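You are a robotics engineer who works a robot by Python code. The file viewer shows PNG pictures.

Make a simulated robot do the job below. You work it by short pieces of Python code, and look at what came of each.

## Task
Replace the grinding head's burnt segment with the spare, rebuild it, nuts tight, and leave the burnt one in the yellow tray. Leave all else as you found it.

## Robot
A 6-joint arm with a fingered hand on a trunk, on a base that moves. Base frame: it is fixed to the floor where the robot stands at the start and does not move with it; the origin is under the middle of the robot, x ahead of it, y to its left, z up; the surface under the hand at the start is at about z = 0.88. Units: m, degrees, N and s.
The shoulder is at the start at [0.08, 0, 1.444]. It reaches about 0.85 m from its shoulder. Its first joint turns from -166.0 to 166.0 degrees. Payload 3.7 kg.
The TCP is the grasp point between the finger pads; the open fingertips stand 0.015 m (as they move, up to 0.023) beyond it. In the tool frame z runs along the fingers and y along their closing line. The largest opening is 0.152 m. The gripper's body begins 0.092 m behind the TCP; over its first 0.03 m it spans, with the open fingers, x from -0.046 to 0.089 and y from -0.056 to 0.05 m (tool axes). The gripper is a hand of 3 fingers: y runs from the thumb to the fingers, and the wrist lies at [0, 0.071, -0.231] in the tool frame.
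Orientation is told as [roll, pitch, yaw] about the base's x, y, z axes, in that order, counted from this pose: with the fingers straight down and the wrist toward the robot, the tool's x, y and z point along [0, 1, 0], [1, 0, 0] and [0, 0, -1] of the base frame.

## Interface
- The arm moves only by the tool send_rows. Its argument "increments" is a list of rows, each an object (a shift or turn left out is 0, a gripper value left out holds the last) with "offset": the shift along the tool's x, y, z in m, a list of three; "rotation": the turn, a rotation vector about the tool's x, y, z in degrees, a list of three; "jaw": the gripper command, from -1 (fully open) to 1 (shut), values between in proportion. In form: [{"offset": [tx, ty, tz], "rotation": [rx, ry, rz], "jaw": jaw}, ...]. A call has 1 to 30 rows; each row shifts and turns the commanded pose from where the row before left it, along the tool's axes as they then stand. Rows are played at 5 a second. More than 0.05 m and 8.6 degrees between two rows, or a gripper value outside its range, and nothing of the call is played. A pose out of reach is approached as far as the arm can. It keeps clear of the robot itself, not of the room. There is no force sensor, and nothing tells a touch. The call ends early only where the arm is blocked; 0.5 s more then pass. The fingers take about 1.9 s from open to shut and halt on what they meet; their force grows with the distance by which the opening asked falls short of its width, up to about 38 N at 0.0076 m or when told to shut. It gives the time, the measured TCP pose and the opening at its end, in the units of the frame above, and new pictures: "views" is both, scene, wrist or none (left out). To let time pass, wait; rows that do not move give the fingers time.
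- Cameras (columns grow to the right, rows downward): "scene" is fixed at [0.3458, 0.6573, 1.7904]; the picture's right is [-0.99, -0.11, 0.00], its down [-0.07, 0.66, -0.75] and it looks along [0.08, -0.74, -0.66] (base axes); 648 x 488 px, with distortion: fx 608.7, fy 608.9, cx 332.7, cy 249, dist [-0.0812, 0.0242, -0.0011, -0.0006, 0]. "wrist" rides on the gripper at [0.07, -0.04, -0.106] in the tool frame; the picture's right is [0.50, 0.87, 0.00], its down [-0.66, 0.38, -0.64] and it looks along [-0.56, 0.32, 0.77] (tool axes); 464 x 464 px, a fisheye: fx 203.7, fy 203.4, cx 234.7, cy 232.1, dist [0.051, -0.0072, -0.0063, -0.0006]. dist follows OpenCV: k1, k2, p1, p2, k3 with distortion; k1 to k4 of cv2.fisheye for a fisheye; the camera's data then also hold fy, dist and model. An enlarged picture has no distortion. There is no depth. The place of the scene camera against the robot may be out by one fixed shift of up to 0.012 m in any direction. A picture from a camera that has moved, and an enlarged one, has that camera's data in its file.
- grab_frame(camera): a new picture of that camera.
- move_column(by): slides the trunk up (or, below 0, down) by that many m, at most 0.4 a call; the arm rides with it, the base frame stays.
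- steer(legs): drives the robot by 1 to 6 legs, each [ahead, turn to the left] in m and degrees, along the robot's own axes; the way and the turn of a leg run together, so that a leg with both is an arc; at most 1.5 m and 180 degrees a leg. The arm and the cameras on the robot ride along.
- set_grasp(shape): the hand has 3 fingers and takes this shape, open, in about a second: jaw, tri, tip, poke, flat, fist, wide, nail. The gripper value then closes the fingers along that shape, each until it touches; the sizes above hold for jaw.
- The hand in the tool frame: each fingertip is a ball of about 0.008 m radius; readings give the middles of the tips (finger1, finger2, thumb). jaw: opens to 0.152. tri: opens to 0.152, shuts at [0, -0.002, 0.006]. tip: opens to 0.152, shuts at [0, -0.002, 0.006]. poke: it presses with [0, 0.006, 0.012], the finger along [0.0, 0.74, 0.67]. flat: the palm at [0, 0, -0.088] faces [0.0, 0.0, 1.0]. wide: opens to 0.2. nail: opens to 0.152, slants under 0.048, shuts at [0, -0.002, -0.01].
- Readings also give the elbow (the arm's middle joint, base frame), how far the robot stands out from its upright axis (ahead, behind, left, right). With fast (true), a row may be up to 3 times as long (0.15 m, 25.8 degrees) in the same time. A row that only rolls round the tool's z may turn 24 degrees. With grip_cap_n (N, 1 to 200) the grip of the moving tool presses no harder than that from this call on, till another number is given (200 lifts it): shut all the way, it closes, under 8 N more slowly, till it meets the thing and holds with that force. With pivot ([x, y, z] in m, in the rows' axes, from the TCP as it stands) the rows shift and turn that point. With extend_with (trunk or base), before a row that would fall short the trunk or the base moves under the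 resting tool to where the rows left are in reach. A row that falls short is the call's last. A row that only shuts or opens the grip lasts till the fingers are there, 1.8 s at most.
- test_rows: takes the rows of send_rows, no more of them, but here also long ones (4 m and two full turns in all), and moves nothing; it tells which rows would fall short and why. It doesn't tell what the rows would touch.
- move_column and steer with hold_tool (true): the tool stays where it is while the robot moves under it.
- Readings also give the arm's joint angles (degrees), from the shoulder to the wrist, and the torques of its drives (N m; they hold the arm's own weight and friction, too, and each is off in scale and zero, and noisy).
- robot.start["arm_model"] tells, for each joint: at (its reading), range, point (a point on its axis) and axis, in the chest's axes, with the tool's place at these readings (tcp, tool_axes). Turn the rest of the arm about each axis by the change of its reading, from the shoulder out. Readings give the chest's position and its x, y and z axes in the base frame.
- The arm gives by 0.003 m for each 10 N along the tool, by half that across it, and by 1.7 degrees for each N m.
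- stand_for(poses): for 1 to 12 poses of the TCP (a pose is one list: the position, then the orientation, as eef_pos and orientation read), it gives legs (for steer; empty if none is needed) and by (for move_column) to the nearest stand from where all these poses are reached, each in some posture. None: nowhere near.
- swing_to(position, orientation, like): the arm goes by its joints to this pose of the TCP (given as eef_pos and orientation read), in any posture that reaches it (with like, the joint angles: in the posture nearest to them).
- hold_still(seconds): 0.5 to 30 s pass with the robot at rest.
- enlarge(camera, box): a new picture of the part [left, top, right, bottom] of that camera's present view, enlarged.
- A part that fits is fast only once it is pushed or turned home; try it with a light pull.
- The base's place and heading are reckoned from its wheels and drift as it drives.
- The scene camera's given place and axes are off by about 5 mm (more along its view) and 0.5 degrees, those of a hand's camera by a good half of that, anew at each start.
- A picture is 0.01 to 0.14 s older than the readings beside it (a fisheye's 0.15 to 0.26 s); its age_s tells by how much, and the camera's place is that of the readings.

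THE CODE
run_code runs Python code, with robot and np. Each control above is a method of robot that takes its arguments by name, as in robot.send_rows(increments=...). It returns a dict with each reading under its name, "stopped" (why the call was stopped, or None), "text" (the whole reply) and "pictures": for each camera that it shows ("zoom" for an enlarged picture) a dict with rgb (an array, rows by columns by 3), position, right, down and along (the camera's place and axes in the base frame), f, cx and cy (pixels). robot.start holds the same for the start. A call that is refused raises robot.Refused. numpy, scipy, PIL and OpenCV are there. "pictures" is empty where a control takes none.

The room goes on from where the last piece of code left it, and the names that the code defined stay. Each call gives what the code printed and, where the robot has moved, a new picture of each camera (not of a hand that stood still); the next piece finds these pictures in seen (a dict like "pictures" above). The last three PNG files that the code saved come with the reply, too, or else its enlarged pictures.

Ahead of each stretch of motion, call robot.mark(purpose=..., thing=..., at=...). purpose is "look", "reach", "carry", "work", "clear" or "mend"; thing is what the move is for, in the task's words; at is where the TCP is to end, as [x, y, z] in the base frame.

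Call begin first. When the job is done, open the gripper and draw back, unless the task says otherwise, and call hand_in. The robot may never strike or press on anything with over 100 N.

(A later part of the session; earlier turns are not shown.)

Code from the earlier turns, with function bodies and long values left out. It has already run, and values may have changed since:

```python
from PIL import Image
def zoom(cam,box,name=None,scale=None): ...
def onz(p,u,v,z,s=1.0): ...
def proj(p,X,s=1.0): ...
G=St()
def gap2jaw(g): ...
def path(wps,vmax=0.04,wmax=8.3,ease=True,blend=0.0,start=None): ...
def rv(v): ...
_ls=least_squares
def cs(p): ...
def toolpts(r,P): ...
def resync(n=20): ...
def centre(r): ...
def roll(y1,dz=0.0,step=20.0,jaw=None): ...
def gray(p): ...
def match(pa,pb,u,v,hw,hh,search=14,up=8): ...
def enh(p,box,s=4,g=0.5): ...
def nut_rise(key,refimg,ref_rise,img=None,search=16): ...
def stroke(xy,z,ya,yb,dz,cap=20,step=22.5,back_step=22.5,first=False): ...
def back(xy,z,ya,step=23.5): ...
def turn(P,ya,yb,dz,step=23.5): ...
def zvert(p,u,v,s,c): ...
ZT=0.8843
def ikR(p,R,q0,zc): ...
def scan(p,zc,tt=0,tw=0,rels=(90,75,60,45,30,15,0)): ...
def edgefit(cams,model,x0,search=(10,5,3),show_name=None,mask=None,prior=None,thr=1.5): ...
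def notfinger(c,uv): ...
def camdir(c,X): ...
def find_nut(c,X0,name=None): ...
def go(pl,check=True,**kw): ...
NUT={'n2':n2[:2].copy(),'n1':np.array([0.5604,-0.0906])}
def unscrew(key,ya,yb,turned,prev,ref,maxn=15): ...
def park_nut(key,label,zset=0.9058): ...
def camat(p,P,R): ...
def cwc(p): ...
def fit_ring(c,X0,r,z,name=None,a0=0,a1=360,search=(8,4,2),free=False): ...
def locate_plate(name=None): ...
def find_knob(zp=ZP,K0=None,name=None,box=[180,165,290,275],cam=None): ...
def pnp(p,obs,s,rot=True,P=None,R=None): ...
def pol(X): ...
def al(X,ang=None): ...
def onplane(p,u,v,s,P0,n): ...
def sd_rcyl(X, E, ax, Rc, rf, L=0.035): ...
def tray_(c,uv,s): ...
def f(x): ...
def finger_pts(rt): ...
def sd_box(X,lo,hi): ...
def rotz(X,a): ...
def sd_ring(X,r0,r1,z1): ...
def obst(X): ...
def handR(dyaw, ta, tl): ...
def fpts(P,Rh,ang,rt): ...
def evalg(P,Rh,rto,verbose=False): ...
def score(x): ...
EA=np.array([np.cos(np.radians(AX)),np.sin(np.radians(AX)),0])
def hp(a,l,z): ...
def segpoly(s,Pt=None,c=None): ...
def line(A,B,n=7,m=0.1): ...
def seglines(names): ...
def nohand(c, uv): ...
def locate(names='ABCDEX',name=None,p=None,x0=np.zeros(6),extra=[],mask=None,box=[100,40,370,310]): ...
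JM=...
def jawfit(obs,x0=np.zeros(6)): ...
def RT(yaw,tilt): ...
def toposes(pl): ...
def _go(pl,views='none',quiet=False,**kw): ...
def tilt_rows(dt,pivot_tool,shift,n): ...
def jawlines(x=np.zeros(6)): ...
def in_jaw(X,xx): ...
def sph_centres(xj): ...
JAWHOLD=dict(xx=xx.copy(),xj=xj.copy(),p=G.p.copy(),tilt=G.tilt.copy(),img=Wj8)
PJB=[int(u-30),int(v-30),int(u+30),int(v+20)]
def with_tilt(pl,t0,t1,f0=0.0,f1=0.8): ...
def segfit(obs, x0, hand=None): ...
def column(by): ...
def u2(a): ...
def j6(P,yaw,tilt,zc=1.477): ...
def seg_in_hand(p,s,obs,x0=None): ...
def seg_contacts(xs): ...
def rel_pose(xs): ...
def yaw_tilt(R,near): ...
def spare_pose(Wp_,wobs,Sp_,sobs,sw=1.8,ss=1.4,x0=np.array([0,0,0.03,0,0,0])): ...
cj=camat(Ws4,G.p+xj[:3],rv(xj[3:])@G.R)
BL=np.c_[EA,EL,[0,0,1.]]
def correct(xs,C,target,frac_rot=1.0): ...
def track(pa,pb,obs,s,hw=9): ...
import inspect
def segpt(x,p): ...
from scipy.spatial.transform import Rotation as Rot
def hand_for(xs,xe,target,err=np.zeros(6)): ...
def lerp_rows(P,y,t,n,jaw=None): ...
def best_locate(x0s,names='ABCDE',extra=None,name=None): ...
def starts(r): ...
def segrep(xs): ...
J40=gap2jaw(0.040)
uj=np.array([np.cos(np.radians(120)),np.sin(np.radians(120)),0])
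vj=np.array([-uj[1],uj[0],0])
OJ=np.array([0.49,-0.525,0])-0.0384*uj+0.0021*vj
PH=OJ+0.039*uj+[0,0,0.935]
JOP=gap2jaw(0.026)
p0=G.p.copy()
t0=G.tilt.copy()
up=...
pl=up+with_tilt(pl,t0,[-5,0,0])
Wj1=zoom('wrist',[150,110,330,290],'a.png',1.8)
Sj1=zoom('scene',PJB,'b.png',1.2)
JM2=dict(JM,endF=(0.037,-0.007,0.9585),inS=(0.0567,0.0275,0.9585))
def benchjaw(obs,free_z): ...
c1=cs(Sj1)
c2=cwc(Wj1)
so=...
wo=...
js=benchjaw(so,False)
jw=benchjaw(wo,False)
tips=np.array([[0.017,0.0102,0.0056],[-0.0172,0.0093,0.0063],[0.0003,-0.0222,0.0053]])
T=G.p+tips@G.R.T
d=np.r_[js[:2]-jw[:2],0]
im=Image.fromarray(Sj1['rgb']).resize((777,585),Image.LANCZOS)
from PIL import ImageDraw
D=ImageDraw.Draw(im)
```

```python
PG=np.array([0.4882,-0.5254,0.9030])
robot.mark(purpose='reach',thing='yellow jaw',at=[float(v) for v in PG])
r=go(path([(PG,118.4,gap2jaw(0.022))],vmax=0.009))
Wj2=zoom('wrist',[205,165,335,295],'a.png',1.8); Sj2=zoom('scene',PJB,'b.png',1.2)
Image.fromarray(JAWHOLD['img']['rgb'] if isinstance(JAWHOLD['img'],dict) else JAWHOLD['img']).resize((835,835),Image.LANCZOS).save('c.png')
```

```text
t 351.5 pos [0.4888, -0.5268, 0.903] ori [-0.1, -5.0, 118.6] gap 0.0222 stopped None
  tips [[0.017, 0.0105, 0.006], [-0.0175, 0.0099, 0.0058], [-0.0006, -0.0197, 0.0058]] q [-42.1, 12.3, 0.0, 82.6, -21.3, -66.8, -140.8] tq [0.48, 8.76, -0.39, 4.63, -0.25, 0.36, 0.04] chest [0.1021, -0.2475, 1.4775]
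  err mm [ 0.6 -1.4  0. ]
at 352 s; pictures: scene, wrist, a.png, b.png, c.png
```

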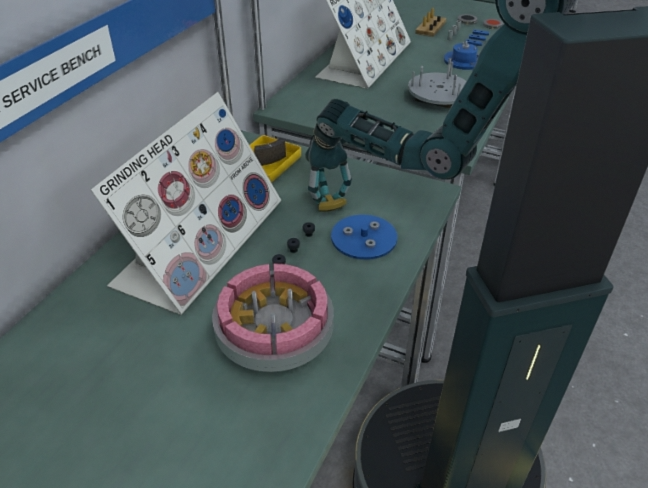

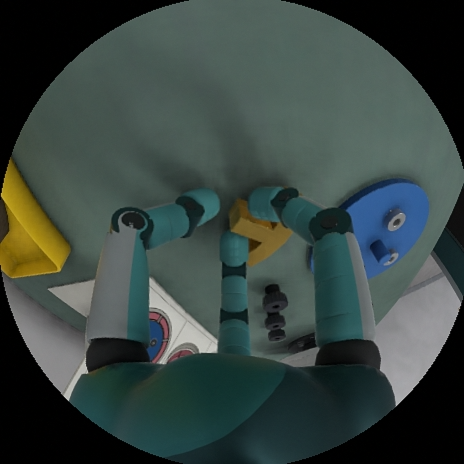

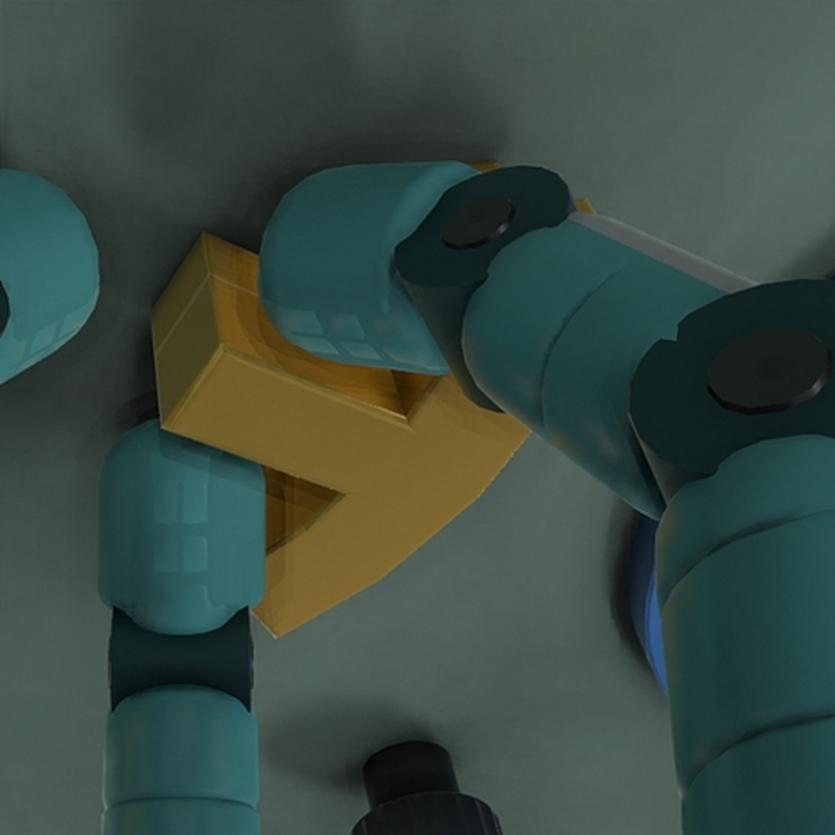

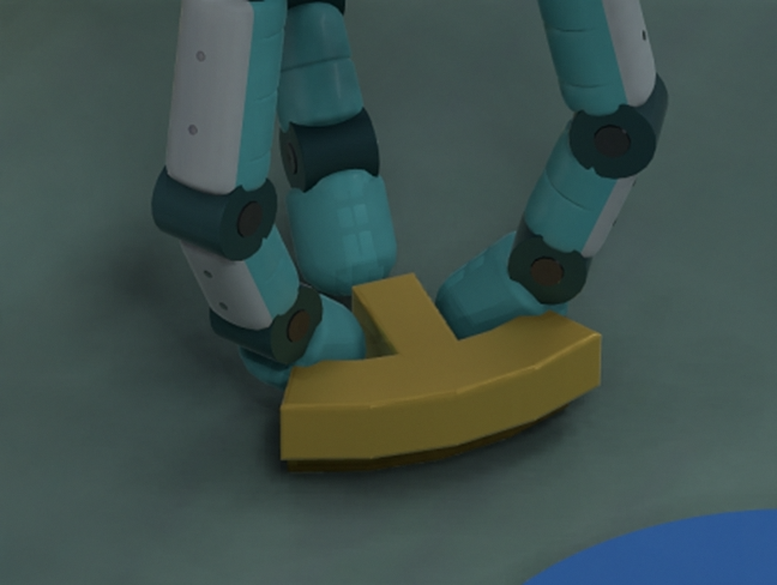

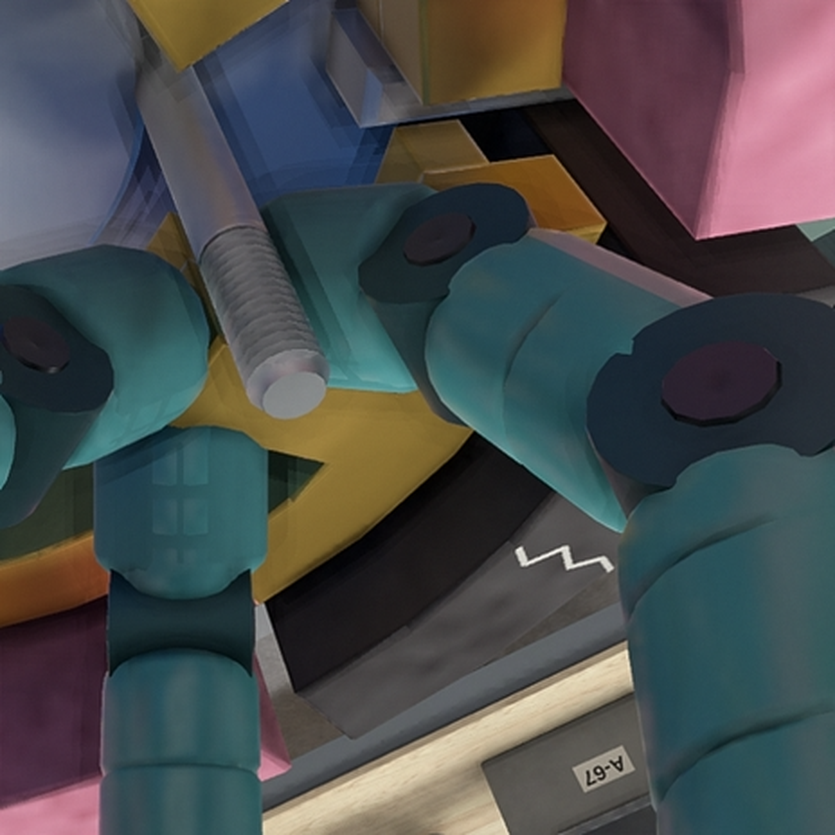

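```python
c2=cwc(Wj2)
wo=[(c2,1.8,k,v) for k,v in dict(endS=(221,345),endF=(162,429),endSb=(204,232),rootF=(346,492),outF=(275,639),outSm=(586,198)).items()]
jw2=benchjaw(wo,True)
u=np.array([np.cos(jw2[2]),np.sin(jw2[2]),0]); v=np.array([-u[1],u[0],0]); d=G.p-np.r_[jw2[:2],0]
print('TCP in jaw frame',0.039+d@u,d@v,G.p[2]-(ZT+jw2[3])+0.9365)
```

```text
[ 0.4863 -0.5237] 118.61255595401181 -0.000837043496326407 [ 1.7 -2.2 -0.7  0.6  0.3 -0.2 -4.3  2.2  3.2 -0.3  0.   0.2 -0. ]
TCP in jaw frame 0.036606830995857556 -0.00086767982845191 0.9560370434963265
at 352 s; pictures: none, as the robot has not moved
```

```python
PG=G.p+0.0028*u+0.0006*v+[0,0,0.0005]
robot.mark(purpose='reach',thing='yellow jaw',at=[float(q) for q in PG])
JC=gap2jaw(0.004)
r=go([(PG,118.6,G.jaw),(PG,118.6,G.jaw),(PG,118.6,JC)],grip_cap_n=30)
Wj3=zoom('wrist',[205,165,335,295],'a.png',1.8); Sj3=zoom('scene',PJB,'b.png',1.2)
```

```text
t 353.3 pos [0.4864, -0.5248, 0.9034] ori [-0.1, -5.0, 118.6] gap 0.0137 stopped None
  tips [[0.0112, 0.0057, 0.0051], [-0.0127, 0.0069, 0.0044], [0.0004, -0.0051, 0.0008]] q [-42.3, 11.7, 0.0, 83.4, -21.3, -67.2, -140.7] tq [0.02, 10.15, 0.24, 4.7, -0.53, 0.55, 0.04] chest [0.1016, -0.2472, 1.4775]
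  err mm [ 0.0676 -1.5707 -0.1   ]
at 353 s; pictures: scene, wrist, a.png, b.png
```

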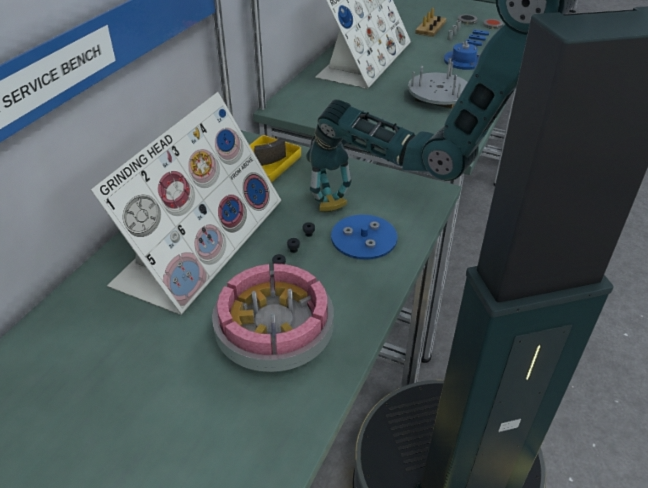

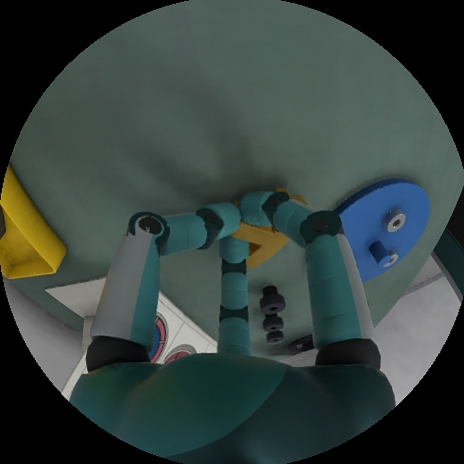

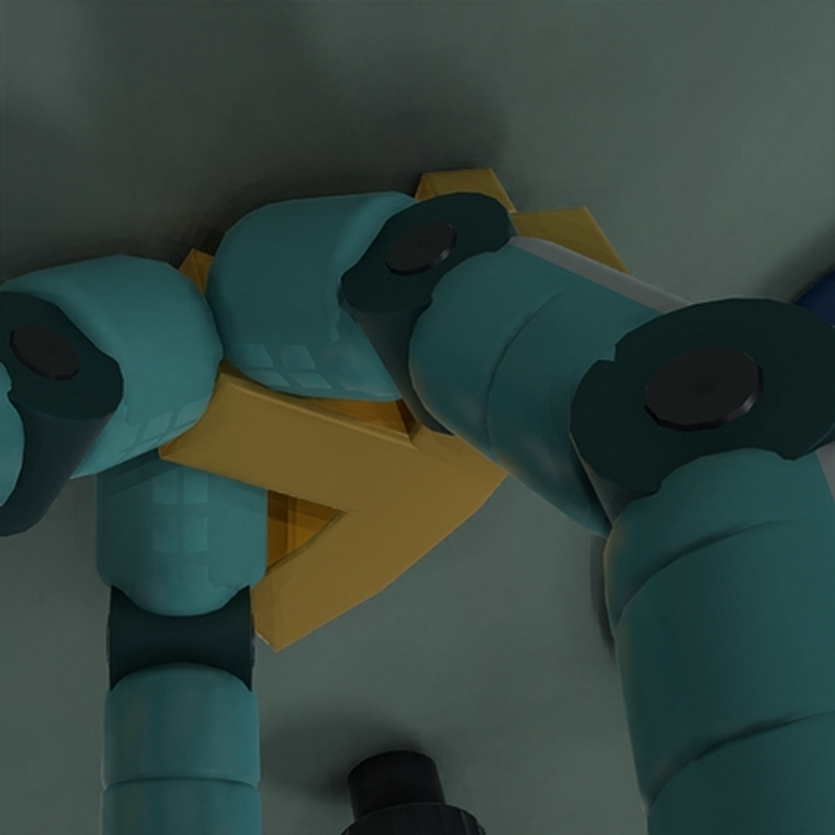

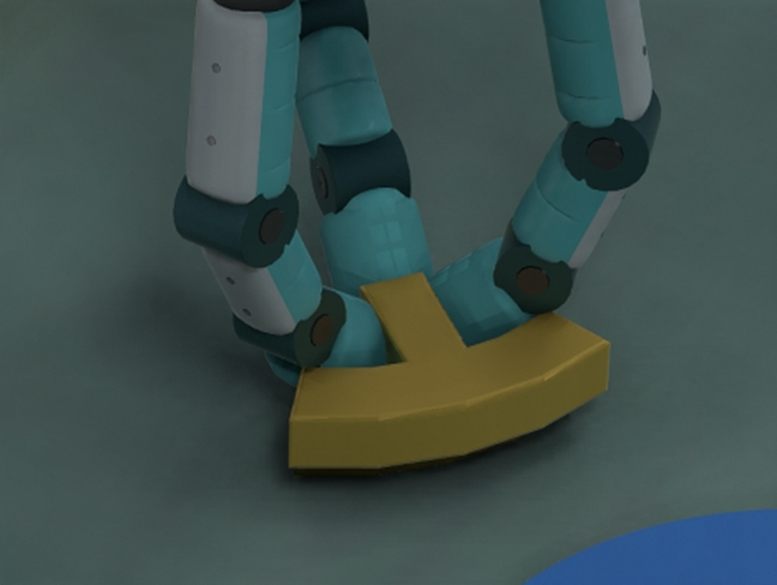

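```python
p0=G.p.copy(); t0=G.tilt.copy()
PH=hp(0.036,-0.001,1.026)
up=[(p0+[0,0,0.004],G.yaw,None,t0),(p0+[0,0,0.014],G.yaw,None,t0+[-1,0,0]),(p0+[0,0,0.034],G.yaw+1,None,t0+[-2,0,0])]
pl=path([(np.array([0.484,-0.45,0.995]),130,None),(np.array([0.488,-0.24,1.04]),172,None),(PH+[0,0,0.010],192.7,None),(PH,192.7,None)],start=(up[-1][0],up[-1][1],G.jaw),blend=0.7,vmax=0.036,wmax=7.0)
pl=up+with_tilt(pl,up[-1][3],[-15.5,0,0])
print(len(pl)); print(np.array([np.r_[q[0],q[1],q[3][0]] for q in pl]))
robot.mark(purpose='carry',thing='yellow jaw',at=[float(v) for v in hp(0.0384,-0.001,0.956)])
r=go(pl)
x=best_locate(starts(r),name='c.png'); xj=x.copy()
Wj4=zoom('wrist',[205,165,335,295],'a.png',1.8); Sj4=zoom('scene',[255,255,335,315],'b.png',1.6)
```

```text
18
[[  0.4863  -0.5232   0.9075 118.6     -5.    ]
 [  0.4863  -0.5232   0.9175 118.6     -6.    ]
 [  0.4863  -0.5232   0.9375 119.6     -7.    ]
 [  0.4859  -0.5094   0.9483 121.5594  -7.7083]
 [  0.485   -0.4818   0.97   125.4782  -8.4167]
 [  0.4843  -0.4534   0.9898 129.7777  -9.125 ]
 [  0.4845  -0.4211   1.0012 135.7737  -9.8333]
 [  0.4852  -0.387    1.0085 142.5975 -10.5417]
 [  0.4858  -0.3529   1.0158 149.4213 -11.25  ]
 [  0.4865  -0.3188   1.0231 156.2451 -11.9583]
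 [  0.4871  -0.2847   1.0304 163.069  -12.6667]
 [  0.4878  -0.2505   1.0371 169.73   -13.375 ]
 [  0.4884  -0.2158   1.0393 175.2408 -14.0833]
 [  0.4889  -0.1807   1.0385 179.945  -14.7917]
 [  0.4895  -0.1456   1.0376 184.6429 -15.5   ]
 [  0.4901  -0.1105   1.0366 189.3392 -15.5   ]
 [  0.4904  -0.0887   1.0334 192.2692 -15.5   ]
 [  0.4905  -0.0854   1.026  192.7    -15.5   ]]
t 357.4 pos [0.4892, -0.0846, 1.026] ori [-0.3, -15.7, -167.1] gap 0.0127 stopped None
  tips [[0.0112, 0.0057, 0.0051], [-0.0127, 0.0069, 0.0044], [0.0005, -0.003, 0.001]] q [-101.4, 24.5, 0.0, 91.9, -8.1, -93.4, -161.5] tq [0.72, 12.51, 0.02, 5.93, 0.03, 0.25, 0.04] chest [0.1023, -0.2477, 1.4775]
  err mm [-1.2609  0.8389  0.    ]
true-cmd mm [-1.7379  1.5421  0.9734] deg [ 0.5329  0.5714 -0.0281] fit 0.25 230 244  TCP(a,l,z) [ 0.0374 -0.0029  1.027 ]
at 357 s; pictures: scene, wrist, c.png, a.png, b.png
```

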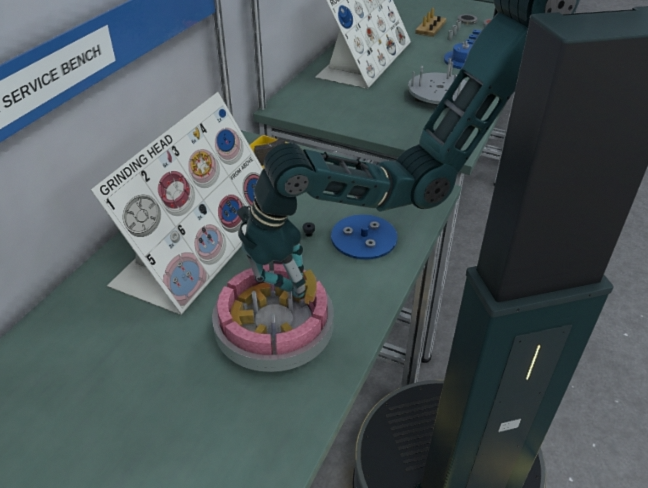

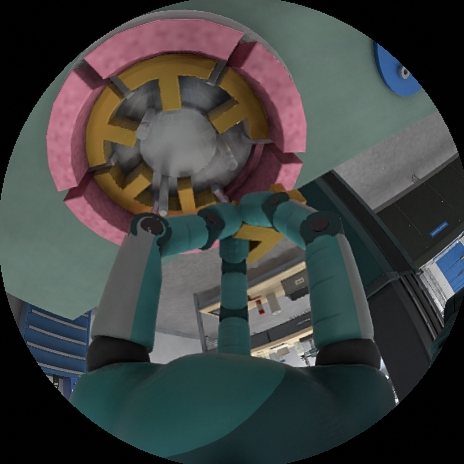

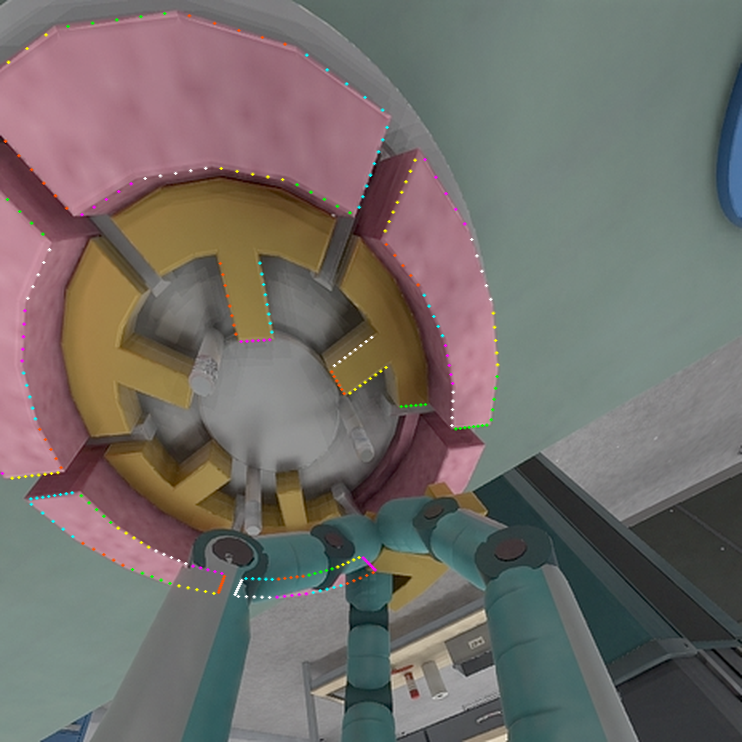

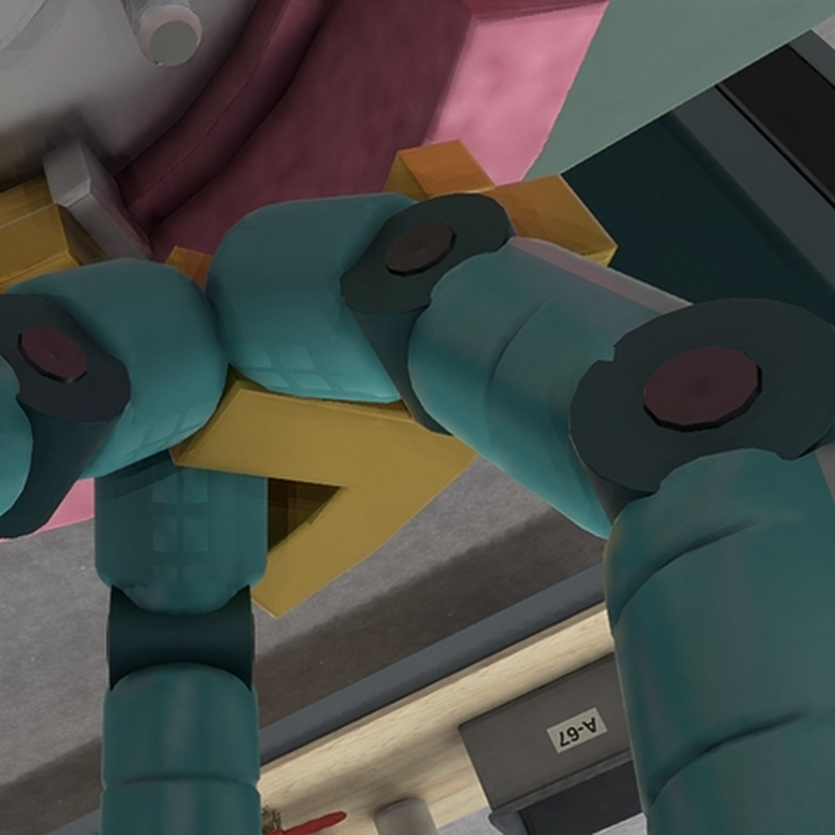

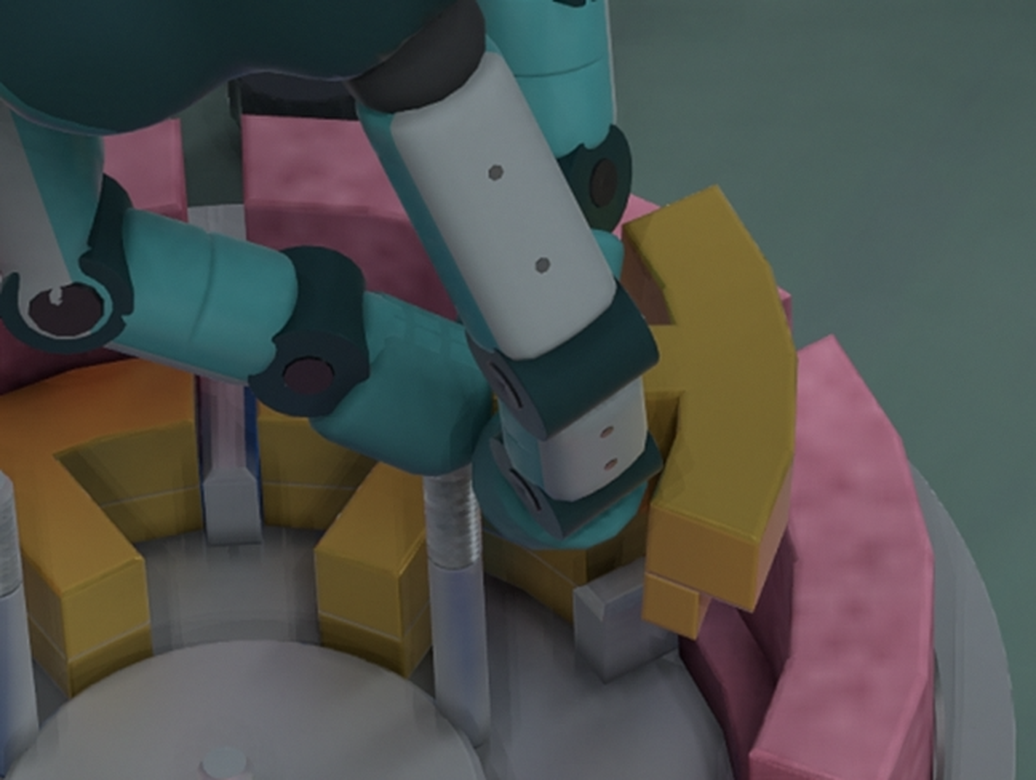

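```python
JM.update(endF=(0.037,-0.007,0.9585),inS=(0.0567,0.0275,0.9585),outFm=(0.0704,-0.0346,0.9455),inFb=(0.0567,-0.027,0.9365))
WJ={'rootF':(348,486),'outS':(618,248),'outF':(276,618),'outSm':(561,173),'inSb':(398,151),'endSb':(175,246),'endS':(241,380),'endF':(173,460)}
def jaw_pose(Wp_,wobs,Sp_,sobs,ss=1.6,x0=np.array([0,0,0.03,0,0,0])):
    cj=camat(Wp_,G.p+xj[:3],rv(xj[3:])@G.R); c2=cs(Sp_)
    return jawfit([(cj,1.8,k,v) for k,v in wobs.items()]+[(c2,ss,k,v) for k,v in sobs.items()],x0)
SJ={'outS':(716,185),'inS':(624,224),'outF':(758,540),'inF':(651,503),'outFm':(752,610),'inFb':(643,615),'rootF':(681,394)}
xw=jaw_pose(Wj4,WJ,Sj4,{}); xb=jaw_pose(Wj4,WJ,Sj4,SJ); xsn=jaw_pose(Wj4,{},Sj4,SJ)
for xx in (xw,xb): print('TCP in jaw',in_jaw(G.p+xj[:3],xx))
```

```text
shift a,l,z mm [ 0.1033 -1.9575 74.6163] rot about a,l,z [-0.2695  4.0114  0.3958] res [-4.4  1.2 -0.5 -1.5  1.  -0.3 -2.6  1.   4.1 -2.4  2.7 -0.6 -2.3 -1.7  2.2  4.5 -0.   0.4  0. ]
shift a,l,z mm [ 1.9887 -3.5043 72.1931] rot about a,l,z [0.3375 4.0509 0.5272] res [-6.5 -3.2 -8.8  2.1  0.3 -8.6 -8.3  5.2  2.1  1.5  5.3  0.5 -2.  -2.4  4.   0.7  2.9 -2.5  1.  -3.9 -0.1 -1.8  0.9 -3.6  0.3 -4.4  0.9 -2.1  1.8 -0.2  0.
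  0.4  0. ]
shift a,l,z mm [ 1.7081 -5.2512 73.3957] rot about a,l,z [0.1681 4.121  0.7316] res [ 0.7  0.2 -1.1 -1.2 -0.4  0.5  0.2 -1.1 -0.1 -1.8  0.   1.   0.6  2.3  0.   0.4  0.1]
TCP in jaw [ 0.0371 -0.0008  0.9508]
TCP in jaw [0.0351 0.0009 0.953 ]
at 357 s; pictures: none, as the robot has not moved
```

```python
CJ=np.array([0.06,0,0.95])
def hand_for_jaw(xs,xe,target,err=None):
    err=xe if err is None else err
    Pt=G.p+xe[:3]; Rt=rv(xe[3:])@G.R
    cur=hp(*(CJ+xs[:3])); new=hp(*(CJ+np.array(target[:3])))
    D=rv(BL@np.array(target[3:]))@rv(BL@xs[3:]).T
    P=new+D@(Pt-cur)-err[:3]; R=rv(err[3:]).T@D@Rt
    y,t=yaw_tilt(R,G.yaw); return P,y,t
def jtarget(rot,rad,z,pitch):
    a=np.radians(rot); r_=0.06+rad
    return [r_*np.cos(a)-0.06,r_*np.sin(a),z,*Rot.from_matrix(rv(np.array([0,0,a]))@rv(np.array([0,np.radians(pitch),0]))).as_rotvec()]
P,y,t=hand_for_jaw(xb,xj,jtarget(-5,-0.0005,0.047,1.5))
print(al(P),y,t,al(G.p))
robot.mark(purpose='carry',thing='yellow jaw',at=[float(v) for v in hp(0.036,0,0.953)])
p0=G.p.copy(); pl=lerp_rows(P,y,t,5)
pl=[(np.r_[(p0+(P-p0)*min(1,(i+1)/3))[:2],q[0][2]],)+q[1:] for i,q in enumerate(pl)]
r=go(pl)
x=best_locate(starts(r)+[x]); xj=x.copy()
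Wj5=zoom('wrist',[205,165,335,295],'a.png',1.8); Sj5=zoom('scene',[255,255,335,315],'b.png',1.6)
WJ5=track(Wj4,Wj5,WJ,1.8)
```

```text
[ 0.0333 -0.0003  0.9997] 187.26672971576846 [-17.992   -0.3924   0.0621] [ 0.036 -0.001  1.026]
t 358.9 pos [0.4942, -0.0854, 0.9987] ori [-0.3, -17.9, -172.7] gap 0.0126 stopped None
  tips [[0.0112, 0.0057, 0.0051], [-0.0127, 0.0069, 0.0044], [-0.0002, -0.0041, 0.0003]] q [-100.5, 25.2, 0.0, 84.8, -9.1, -89.7, -155.9] tq [-0.29, 13.4, 0.07, 5.83, -0.14, 0.06, -0.01] chest [0.0999, -0.2473, 1.477]
  err mm [ 0.9192  0.1506 -1.0015]
true-cmd mm [-0.9792  0.7781 -0.4777] deg [ 0.3818 -0.0902 -0.1674] fit 0.27 194 215  TCP(a,l,z) [ 0.0341 -0.0012  0.9992]
rootF [0.  0.9] 0.992; outS [18.   1.4] 0.698; outF [-0.4  1.8] 0.54; outSm [ 18.  -15.3] 0.348; inSb [0.4 0.9] 0.972; endSb [-14.4  15.3] 0.341; endS [-2.2 -1.4] 0.983; endF [-2.7 -2.7] 0.946;
at 359 s; pictures: scene, wrist, a.png, b.png
```

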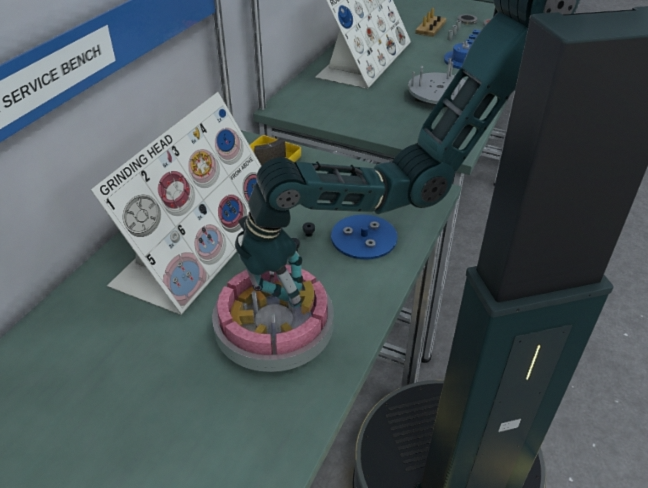

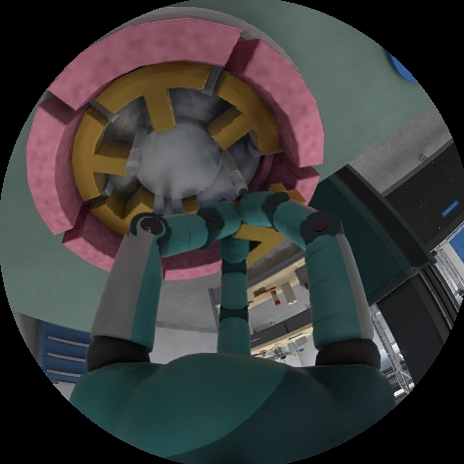

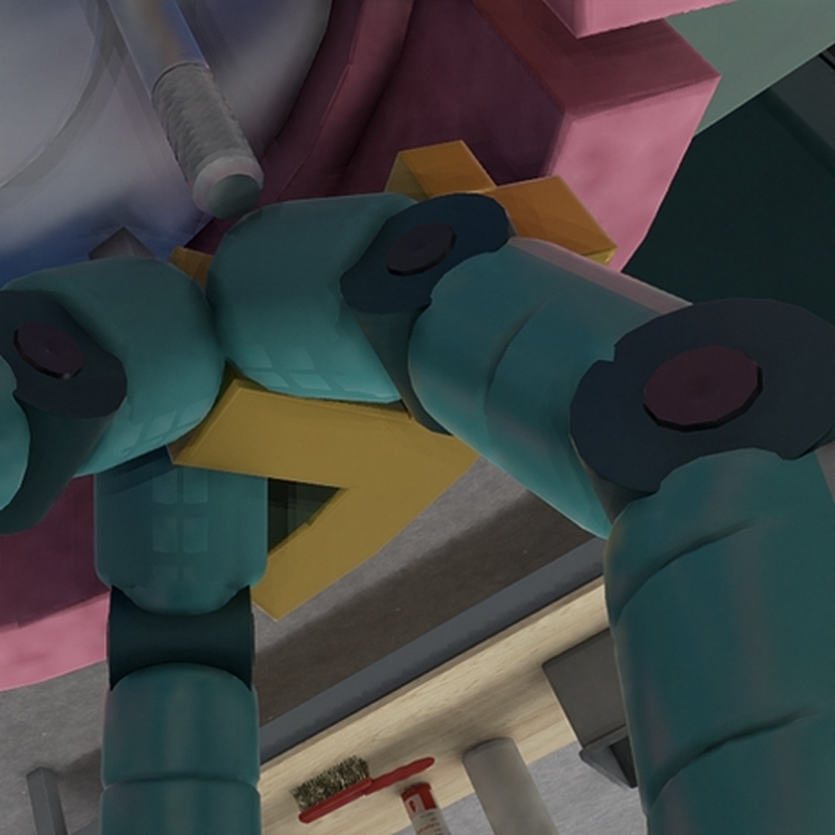

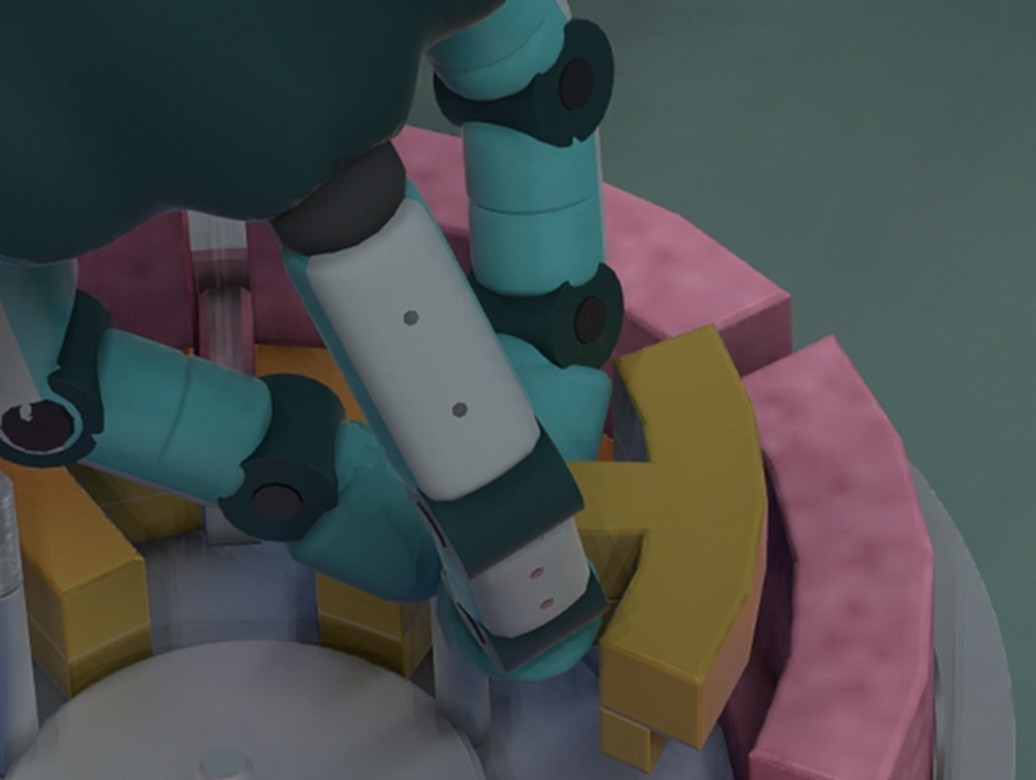

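```python
SJ={'outS':(713,324),'inS':(615,360),'outF':(702,680),'inF':(599,640),'outFm':(700,749),'inFb':(600,755),'rootF':(644,531)}
xw=jaw_pose(Wj5,WJ,Sj5,{}); xb=jaw_pose(Wj5,WJ,Sj5,SJ); xsn=jaw_pose(Wj5,{},Sj5,SJ)
def jawpt(x,p): return rv(x[3:])@(np.array(p)-CJ)+CJ+x[:3]
def jawrep(xx):
    for k in ('outSm','outFm','mid','inSb','inFb','endSb'):
        q=jawpt(xx,JM[k]); print(' ',k,q.round(4),'r',np.hypot(*q[:2]).round(4),'from divider mid-plane mm',round(1000*(q[0]*0.5-abs(q[1])*0.866),2))
jawrep(xb)
Rt=rv(xj[3:])@G.R; f1=al(G.p+xj[:3]+Rt@np.array([0.0112,0.0057,0.0051])); print('finger1',f1,'stud',al(np.r_[NUT['n2'],0.9925]))
# spare's present place
xsp=segfit([(cs(Sj5),1.6,k,v) for k,v in {'i2':(750,751),'o1':(833,335)}.items()]+[(camat(Wj5,G.p+xj[:3],Rt),1.8,k,v) for k,v in {'o1':(720,76),'i1':(566,112)}.items()],np.zeros(6))
cj=camat(Wj5,G.p+xj[:3],Rt); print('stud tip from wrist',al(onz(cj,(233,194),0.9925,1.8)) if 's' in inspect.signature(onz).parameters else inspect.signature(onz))
```

```text
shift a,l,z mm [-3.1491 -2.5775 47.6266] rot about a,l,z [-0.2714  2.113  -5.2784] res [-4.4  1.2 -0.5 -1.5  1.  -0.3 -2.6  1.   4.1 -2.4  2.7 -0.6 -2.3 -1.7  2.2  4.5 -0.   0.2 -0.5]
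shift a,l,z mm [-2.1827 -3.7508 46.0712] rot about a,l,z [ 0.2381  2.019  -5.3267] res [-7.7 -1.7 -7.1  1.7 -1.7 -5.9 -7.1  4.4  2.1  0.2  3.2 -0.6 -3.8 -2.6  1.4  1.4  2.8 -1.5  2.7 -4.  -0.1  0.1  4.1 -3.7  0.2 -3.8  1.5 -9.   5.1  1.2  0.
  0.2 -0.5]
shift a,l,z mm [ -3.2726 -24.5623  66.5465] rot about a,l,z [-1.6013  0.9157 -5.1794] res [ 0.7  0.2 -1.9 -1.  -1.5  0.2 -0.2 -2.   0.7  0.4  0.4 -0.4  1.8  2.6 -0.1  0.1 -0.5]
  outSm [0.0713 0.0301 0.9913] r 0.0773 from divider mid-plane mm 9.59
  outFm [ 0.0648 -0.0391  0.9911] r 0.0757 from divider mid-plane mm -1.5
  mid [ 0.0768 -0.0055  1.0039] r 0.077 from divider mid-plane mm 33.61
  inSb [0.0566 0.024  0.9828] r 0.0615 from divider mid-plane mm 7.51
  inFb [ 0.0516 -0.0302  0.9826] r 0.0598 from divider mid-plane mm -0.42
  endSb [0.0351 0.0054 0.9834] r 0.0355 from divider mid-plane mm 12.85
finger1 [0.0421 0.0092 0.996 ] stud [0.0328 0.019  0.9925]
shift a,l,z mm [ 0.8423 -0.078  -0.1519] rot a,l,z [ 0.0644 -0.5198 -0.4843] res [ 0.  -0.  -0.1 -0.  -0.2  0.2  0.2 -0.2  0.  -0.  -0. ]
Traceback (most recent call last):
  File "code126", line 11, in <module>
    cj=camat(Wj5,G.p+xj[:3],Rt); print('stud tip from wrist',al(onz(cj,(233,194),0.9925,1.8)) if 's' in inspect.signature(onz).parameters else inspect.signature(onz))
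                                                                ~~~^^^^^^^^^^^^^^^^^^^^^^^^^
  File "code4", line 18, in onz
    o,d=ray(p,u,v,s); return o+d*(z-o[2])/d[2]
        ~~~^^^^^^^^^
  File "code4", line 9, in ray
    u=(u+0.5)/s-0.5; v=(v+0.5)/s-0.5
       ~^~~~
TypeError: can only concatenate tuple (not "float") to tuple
at 359 s; pictures: none, as the robot has not moved
```

```python
P,y,t=hand_for_jaw(xb,xj,jtarget(-5,-0.0002,0.019,1.5))
print(al(P),y,t,al(G.p))
p0=G.p.copy(); pl=lerp_rows(P,y,t,6)
zs=p0[2]+(P[2]-p0[2])*np.array([0.0,0.1,0.3,0.6,0.85,1.0])
pl=[(np.r_[P[:2],zs[i]],)+q[1:] for i,q in enumerate(pl)]
r=go(pl)
x=best_locate(starts(r)+[x]); xj=x.copy()
Wj6=zoom('wrist',[205,165,335,295],'a.png',1.8); Sj6=zoom('scene',[255,270,335,330],'b.png',1.6)
WJ6=track(Wj4,Wj6,WJ,1.8)
```

```text
[ 0.035  -0.0019  0.9724] 187.6391536260527 [-18.5218  -0.5409   0.0882] [ 0.0333 -0.0003  0.9997]
t 360.7 pos [0.4913, -0.0838, 0.9711] ori [-0.5, -18.4, -172.3] gap 0.0117 stopped None
  tips [[0.0112, 0.0057, 0.0051], [-0.0127, 0.0069, 0.0044], [-0.0002, -0.0041, 0.0003]] q [-100.5, 24.4, 0.0, 80.1, -8.6, -84.8, -155.3] tq [-0.4, 13.56, -0.35, 5.46, -0.01, 0.05, 0.02] chest [0.0995, -0.2473, 1.477]
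  err mm [ 0.0401  0.5787 -1.3097]
true-cmd mm [-2.0167  0.5165 -1.4568] deg [ 0.5366  0.0961 -0.1628] fit 0.28 159 177  TCP(a,l,z) [ 0.0368 -0.0028  0.971 ]
rootF [-0.4  1.8] 0.99; outS [0.9 1.8] 0.861; outF [ 8.6 -3.6] 0.57; outSm [ -9.9 -14.4] 0.432; inSb [1.8 1.4] 0.976; endSb [-18. -18.] -0.38; endS [-3.6 -2.7] 0.966; endF [-4.  -5.4] 0.9;
at 361 s; pictures: scene, wrist, a.png, b.png
```

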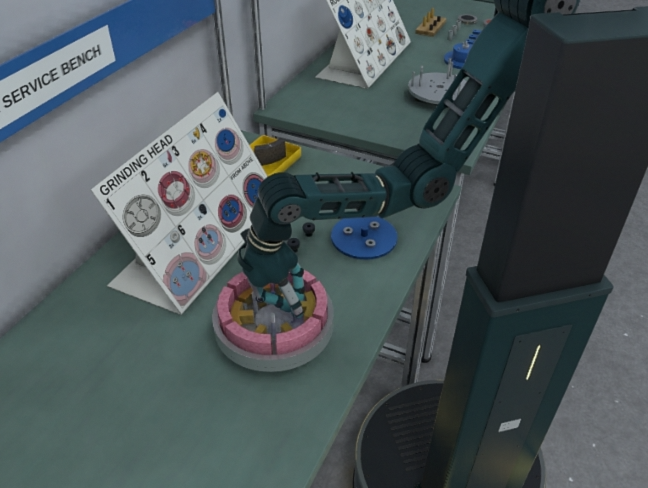

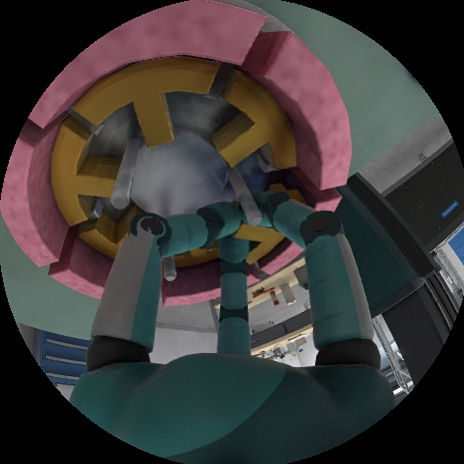

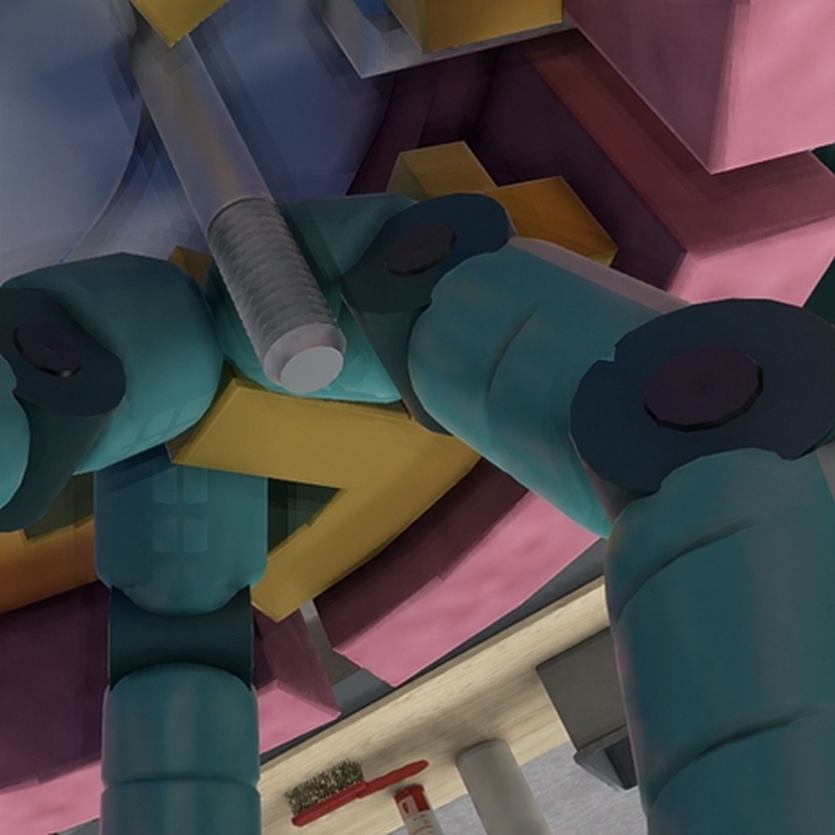

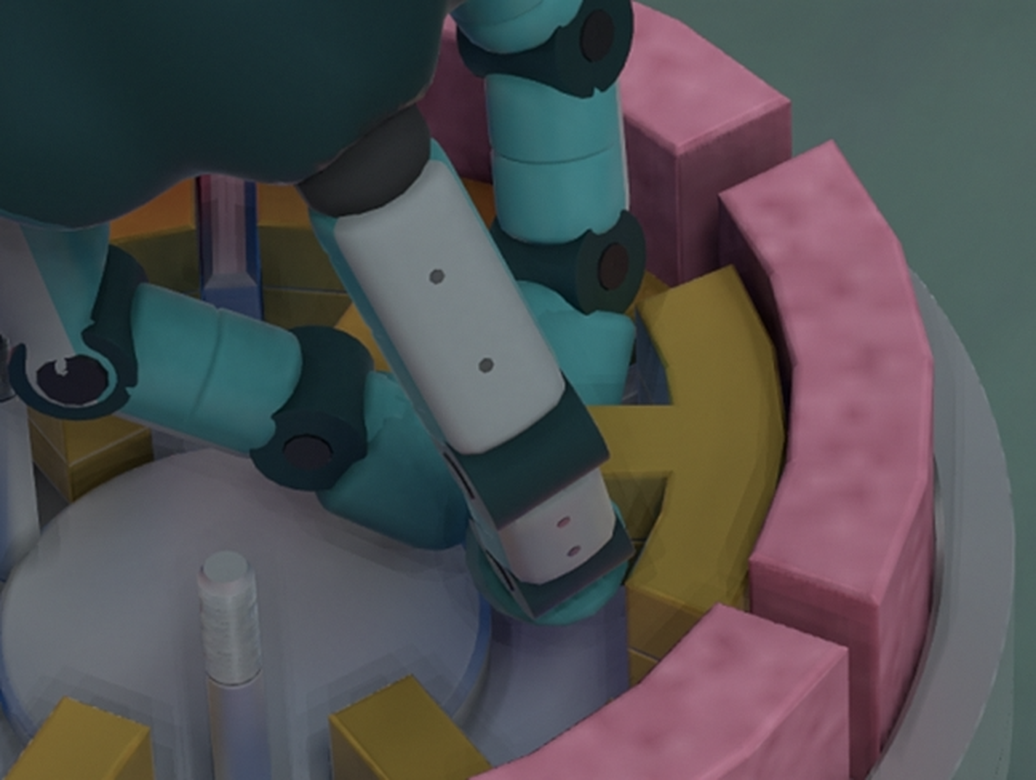

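```python
JM.update(rootS=(0.0623,0.007,0.9585))
SJ={'outS':(732,265),'inS':(636,302),'inF':(627,585),'rootF':(670,472),'rootS':(673,405)}
WJ={'rootF':(348,488),'outS':(619,250),'outF':(276,620),'outSm':(562,175),'inSb':(400,152),'endSb':(175,247),'endS':(238,378),'endF':(171,457)}
xw=jaw_pose(Wj6,WJ,Sj6,{}); xb=jaw_pose(Wj6,WJ,Sj6,SJ)
jawrep(xb); jawrep(xw)
Rt=rv(xj[3:])@G.R; f1=al(G.p+xj[:3]+Rt@np.array([0.0112,0.0057,0.0051])); print('finger1',f1)
cj=camat(Wj6,G.p+xj[:3],Rt)
print('stud tip',al(onz(cj,311,369,0.9925,1.8)))
print('far divider top corner (inner end, slot side)',al(onz(cj,361,78,0.950,1.8)),'further out',al(onz(cj,575,28,0.950,1.8)))
print('neighbour jaw end', al(onz(cj,425,53,0.9585,1.8)), al(onz(cj,561,21,0.9585,1.8)))
```

```text
shift a,l,z mm [-0.3366 -4.0548 19.7968] rot about a,l,z [-0.7191  0.2557 -4.8444] res [-4.9  0.5 -1.2 -1.7  1.3  0.1 -2.   1.2  3.6 -2.1  3.5 -2.2 -2.  -1.5  1.9  5.7 -0.1  0.  -0.4]
shift a,l,z mm [ 0.3915 -4.6804 18.9671] rot about a,l,z [-0.3974  0.0137 -4.5985] res [-5.3 -1.  -4.1 -0.1  1.9 -3.1 -3.5  2.9  3.3 -0.5  4.8 -1.7 -2.4 -1.7  2.4  4.3  0.1 -0.3  0.4 -0.8  0.7 -5.6  0.7  2.8 -0.4 -1.7 -0.   0.  -0.4]
  outSm [0.0736 0.0292 0.9642] r 0.0792 from divider mid-plane mm 11.45
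  outFm [ 0.068  -0.04    0.9647] r 0.0789 from divider mid-plane mm -0.68
  mid [ 0.0791 -0.0061  0.9775] r 0.0794 from divider mid-plane mm 34.26
  inSb [0.0593 0.0229 0.9553] r 0.0636 from divider mid-plane mm 9.82
  inFb [ 0.0549 -0.0314  0.9557] r 0.0633 from divider mid-plane mm 0.25
  endSb [0.038  0.004  0.9554] r 0.0382 from divider mid-plane mm 15.5
  outSm [0.0729 0.0298 0.9648] r 0.0788 from divider mid-plane mm 10.68
  outFm [ 0.0671 -0.0395  0.9657] r 0.0778 from divider mid-plane mm -0.63
  mid [ 0.0784 -0.0055  0.9782] r 0.0786 from divider mid-plane mm 34.42
  inSb [0.0586 0.0235 0.956 ] r 0.0631 from divider mid-plane mm 9.0
  inFb [ 0.054  -0.0308  0.9567] r 0.0622 from divider mid-plane mm 0.3
  endSb [0.0373 0.0047 0.9563] r 0.0376 from divider mid-plane mm 14.57
finger1 [0.0449 0.0076 0.9677]
stud tip [0.0326 0.0197 0.9925]
far divider top corner (inner end, slot side) [0.0524 0.0277 0.95  ] further out [0.0756 0.0409 0.95  ]
neighbour jaw end [0.0517 0.0361 0.9585] [0.0652 0.0439 0.9585]
at 361 s; pictures: none, as the robot has not moved
```

```python
P,y,t=hand_for_jaw(xb,xj,jtarget(0,0.0007,0.0165,0.5))
print(al(P),y,t,al(G.p))
r=go(lerp_rows(P,y,t,3))
x=best_locate(starts(r)+[x]); xj=x.copy()
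Wj7=zoom('wrist',[205,165,335,295],'a.png',1.8); Sj7=zoom('scene',[255,270,335,330],'b.png',1.6)
WJ7=track(Wj6,Wj7,WJ,1.8)
xw=jaw_pose(Wj7,WJ,Sj7,{}); jawrep(xw)
```

```text
[0.0352 0.0009 0.9701] 192.11102436315454 [-18.0587  -0.132    0.021 ] [ 0.035  -0.0019  0.9724]
t 361.8 pos [0.4914, -0.0861, 0.9684] ori [0.0, -18.3, -167.9] gap 0.0126 stopped None
  tips [[0.0112, 0.0057, 0.0051], [-0.0127, 0.0069, 0.0044], [-0.0002, -0.0041, 0.0003]] q [-100.7, 24.2, 0.0, 79.8, -7.6, -83.6, -159.7] tq [0.51, 13.86, -0.29, 5.4, -0.11, 0.15, 0.09] chest [0.0997, -0.2473, 1.477]
  err mm [-0.2232  1.0388 -1.7495]
true-cmd mm [-2.0345  1.034  -2.0404] deg [ 0.671   0.1568 -0.3071] fit 0.41 153 171  TCP(a,l,z) [ 0.037  -0.0005  0.9681]
rootF [-1.4  0.9] 0.959; outS [0. 0.] 0.863; outF [-9.9 18. ] 0.657; outSm [0.  0.4] 0.954; inSb [0.  0.4] 0.973; endSb [0.  0.4] 0.909; endS [-1.4  0. ] 0.993; endF [-1.4 -0.9] 0.973; 
shift a,l,z mm [-0.1631 -0.0101 16.7675] rot about a,l,z [-0.4762  0.7001 -0.3899] res [-4.9  0.5 -1.2 -1.7  1.3  0.1 -2.   1.2  3.6 -2.1  3.5 -2.2 -1.9 -1.5  1.9  5.7 -0.   0.1 -0. ]
  outSm [0.0704 0.0348 0.9618] r 0.0785 from divider mid-plane mm 5.09
  outFm [ 0.0699 -0.0347  0.9624] r 0.0781 from divider mid-plane mm 4.91
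  mid [ 0.0787 -0.0001  0.975 ] r 0.0787 from divider mid-plane mm 39.31
  inSb [0.0566 0.0274 0.9531] r 0.0628 from divider mid-plane mm 4.55
  inFb [ 0.0562 -0.0271  0.9535] r 0.0624 from divider mid-plane mm 4.63
  endSb [0.0367 0.007  0.9535] r 0.0374 from divider mid-plane mm 12.27
at 362 s; pictures: scene, wrist, a.png, b.png
```

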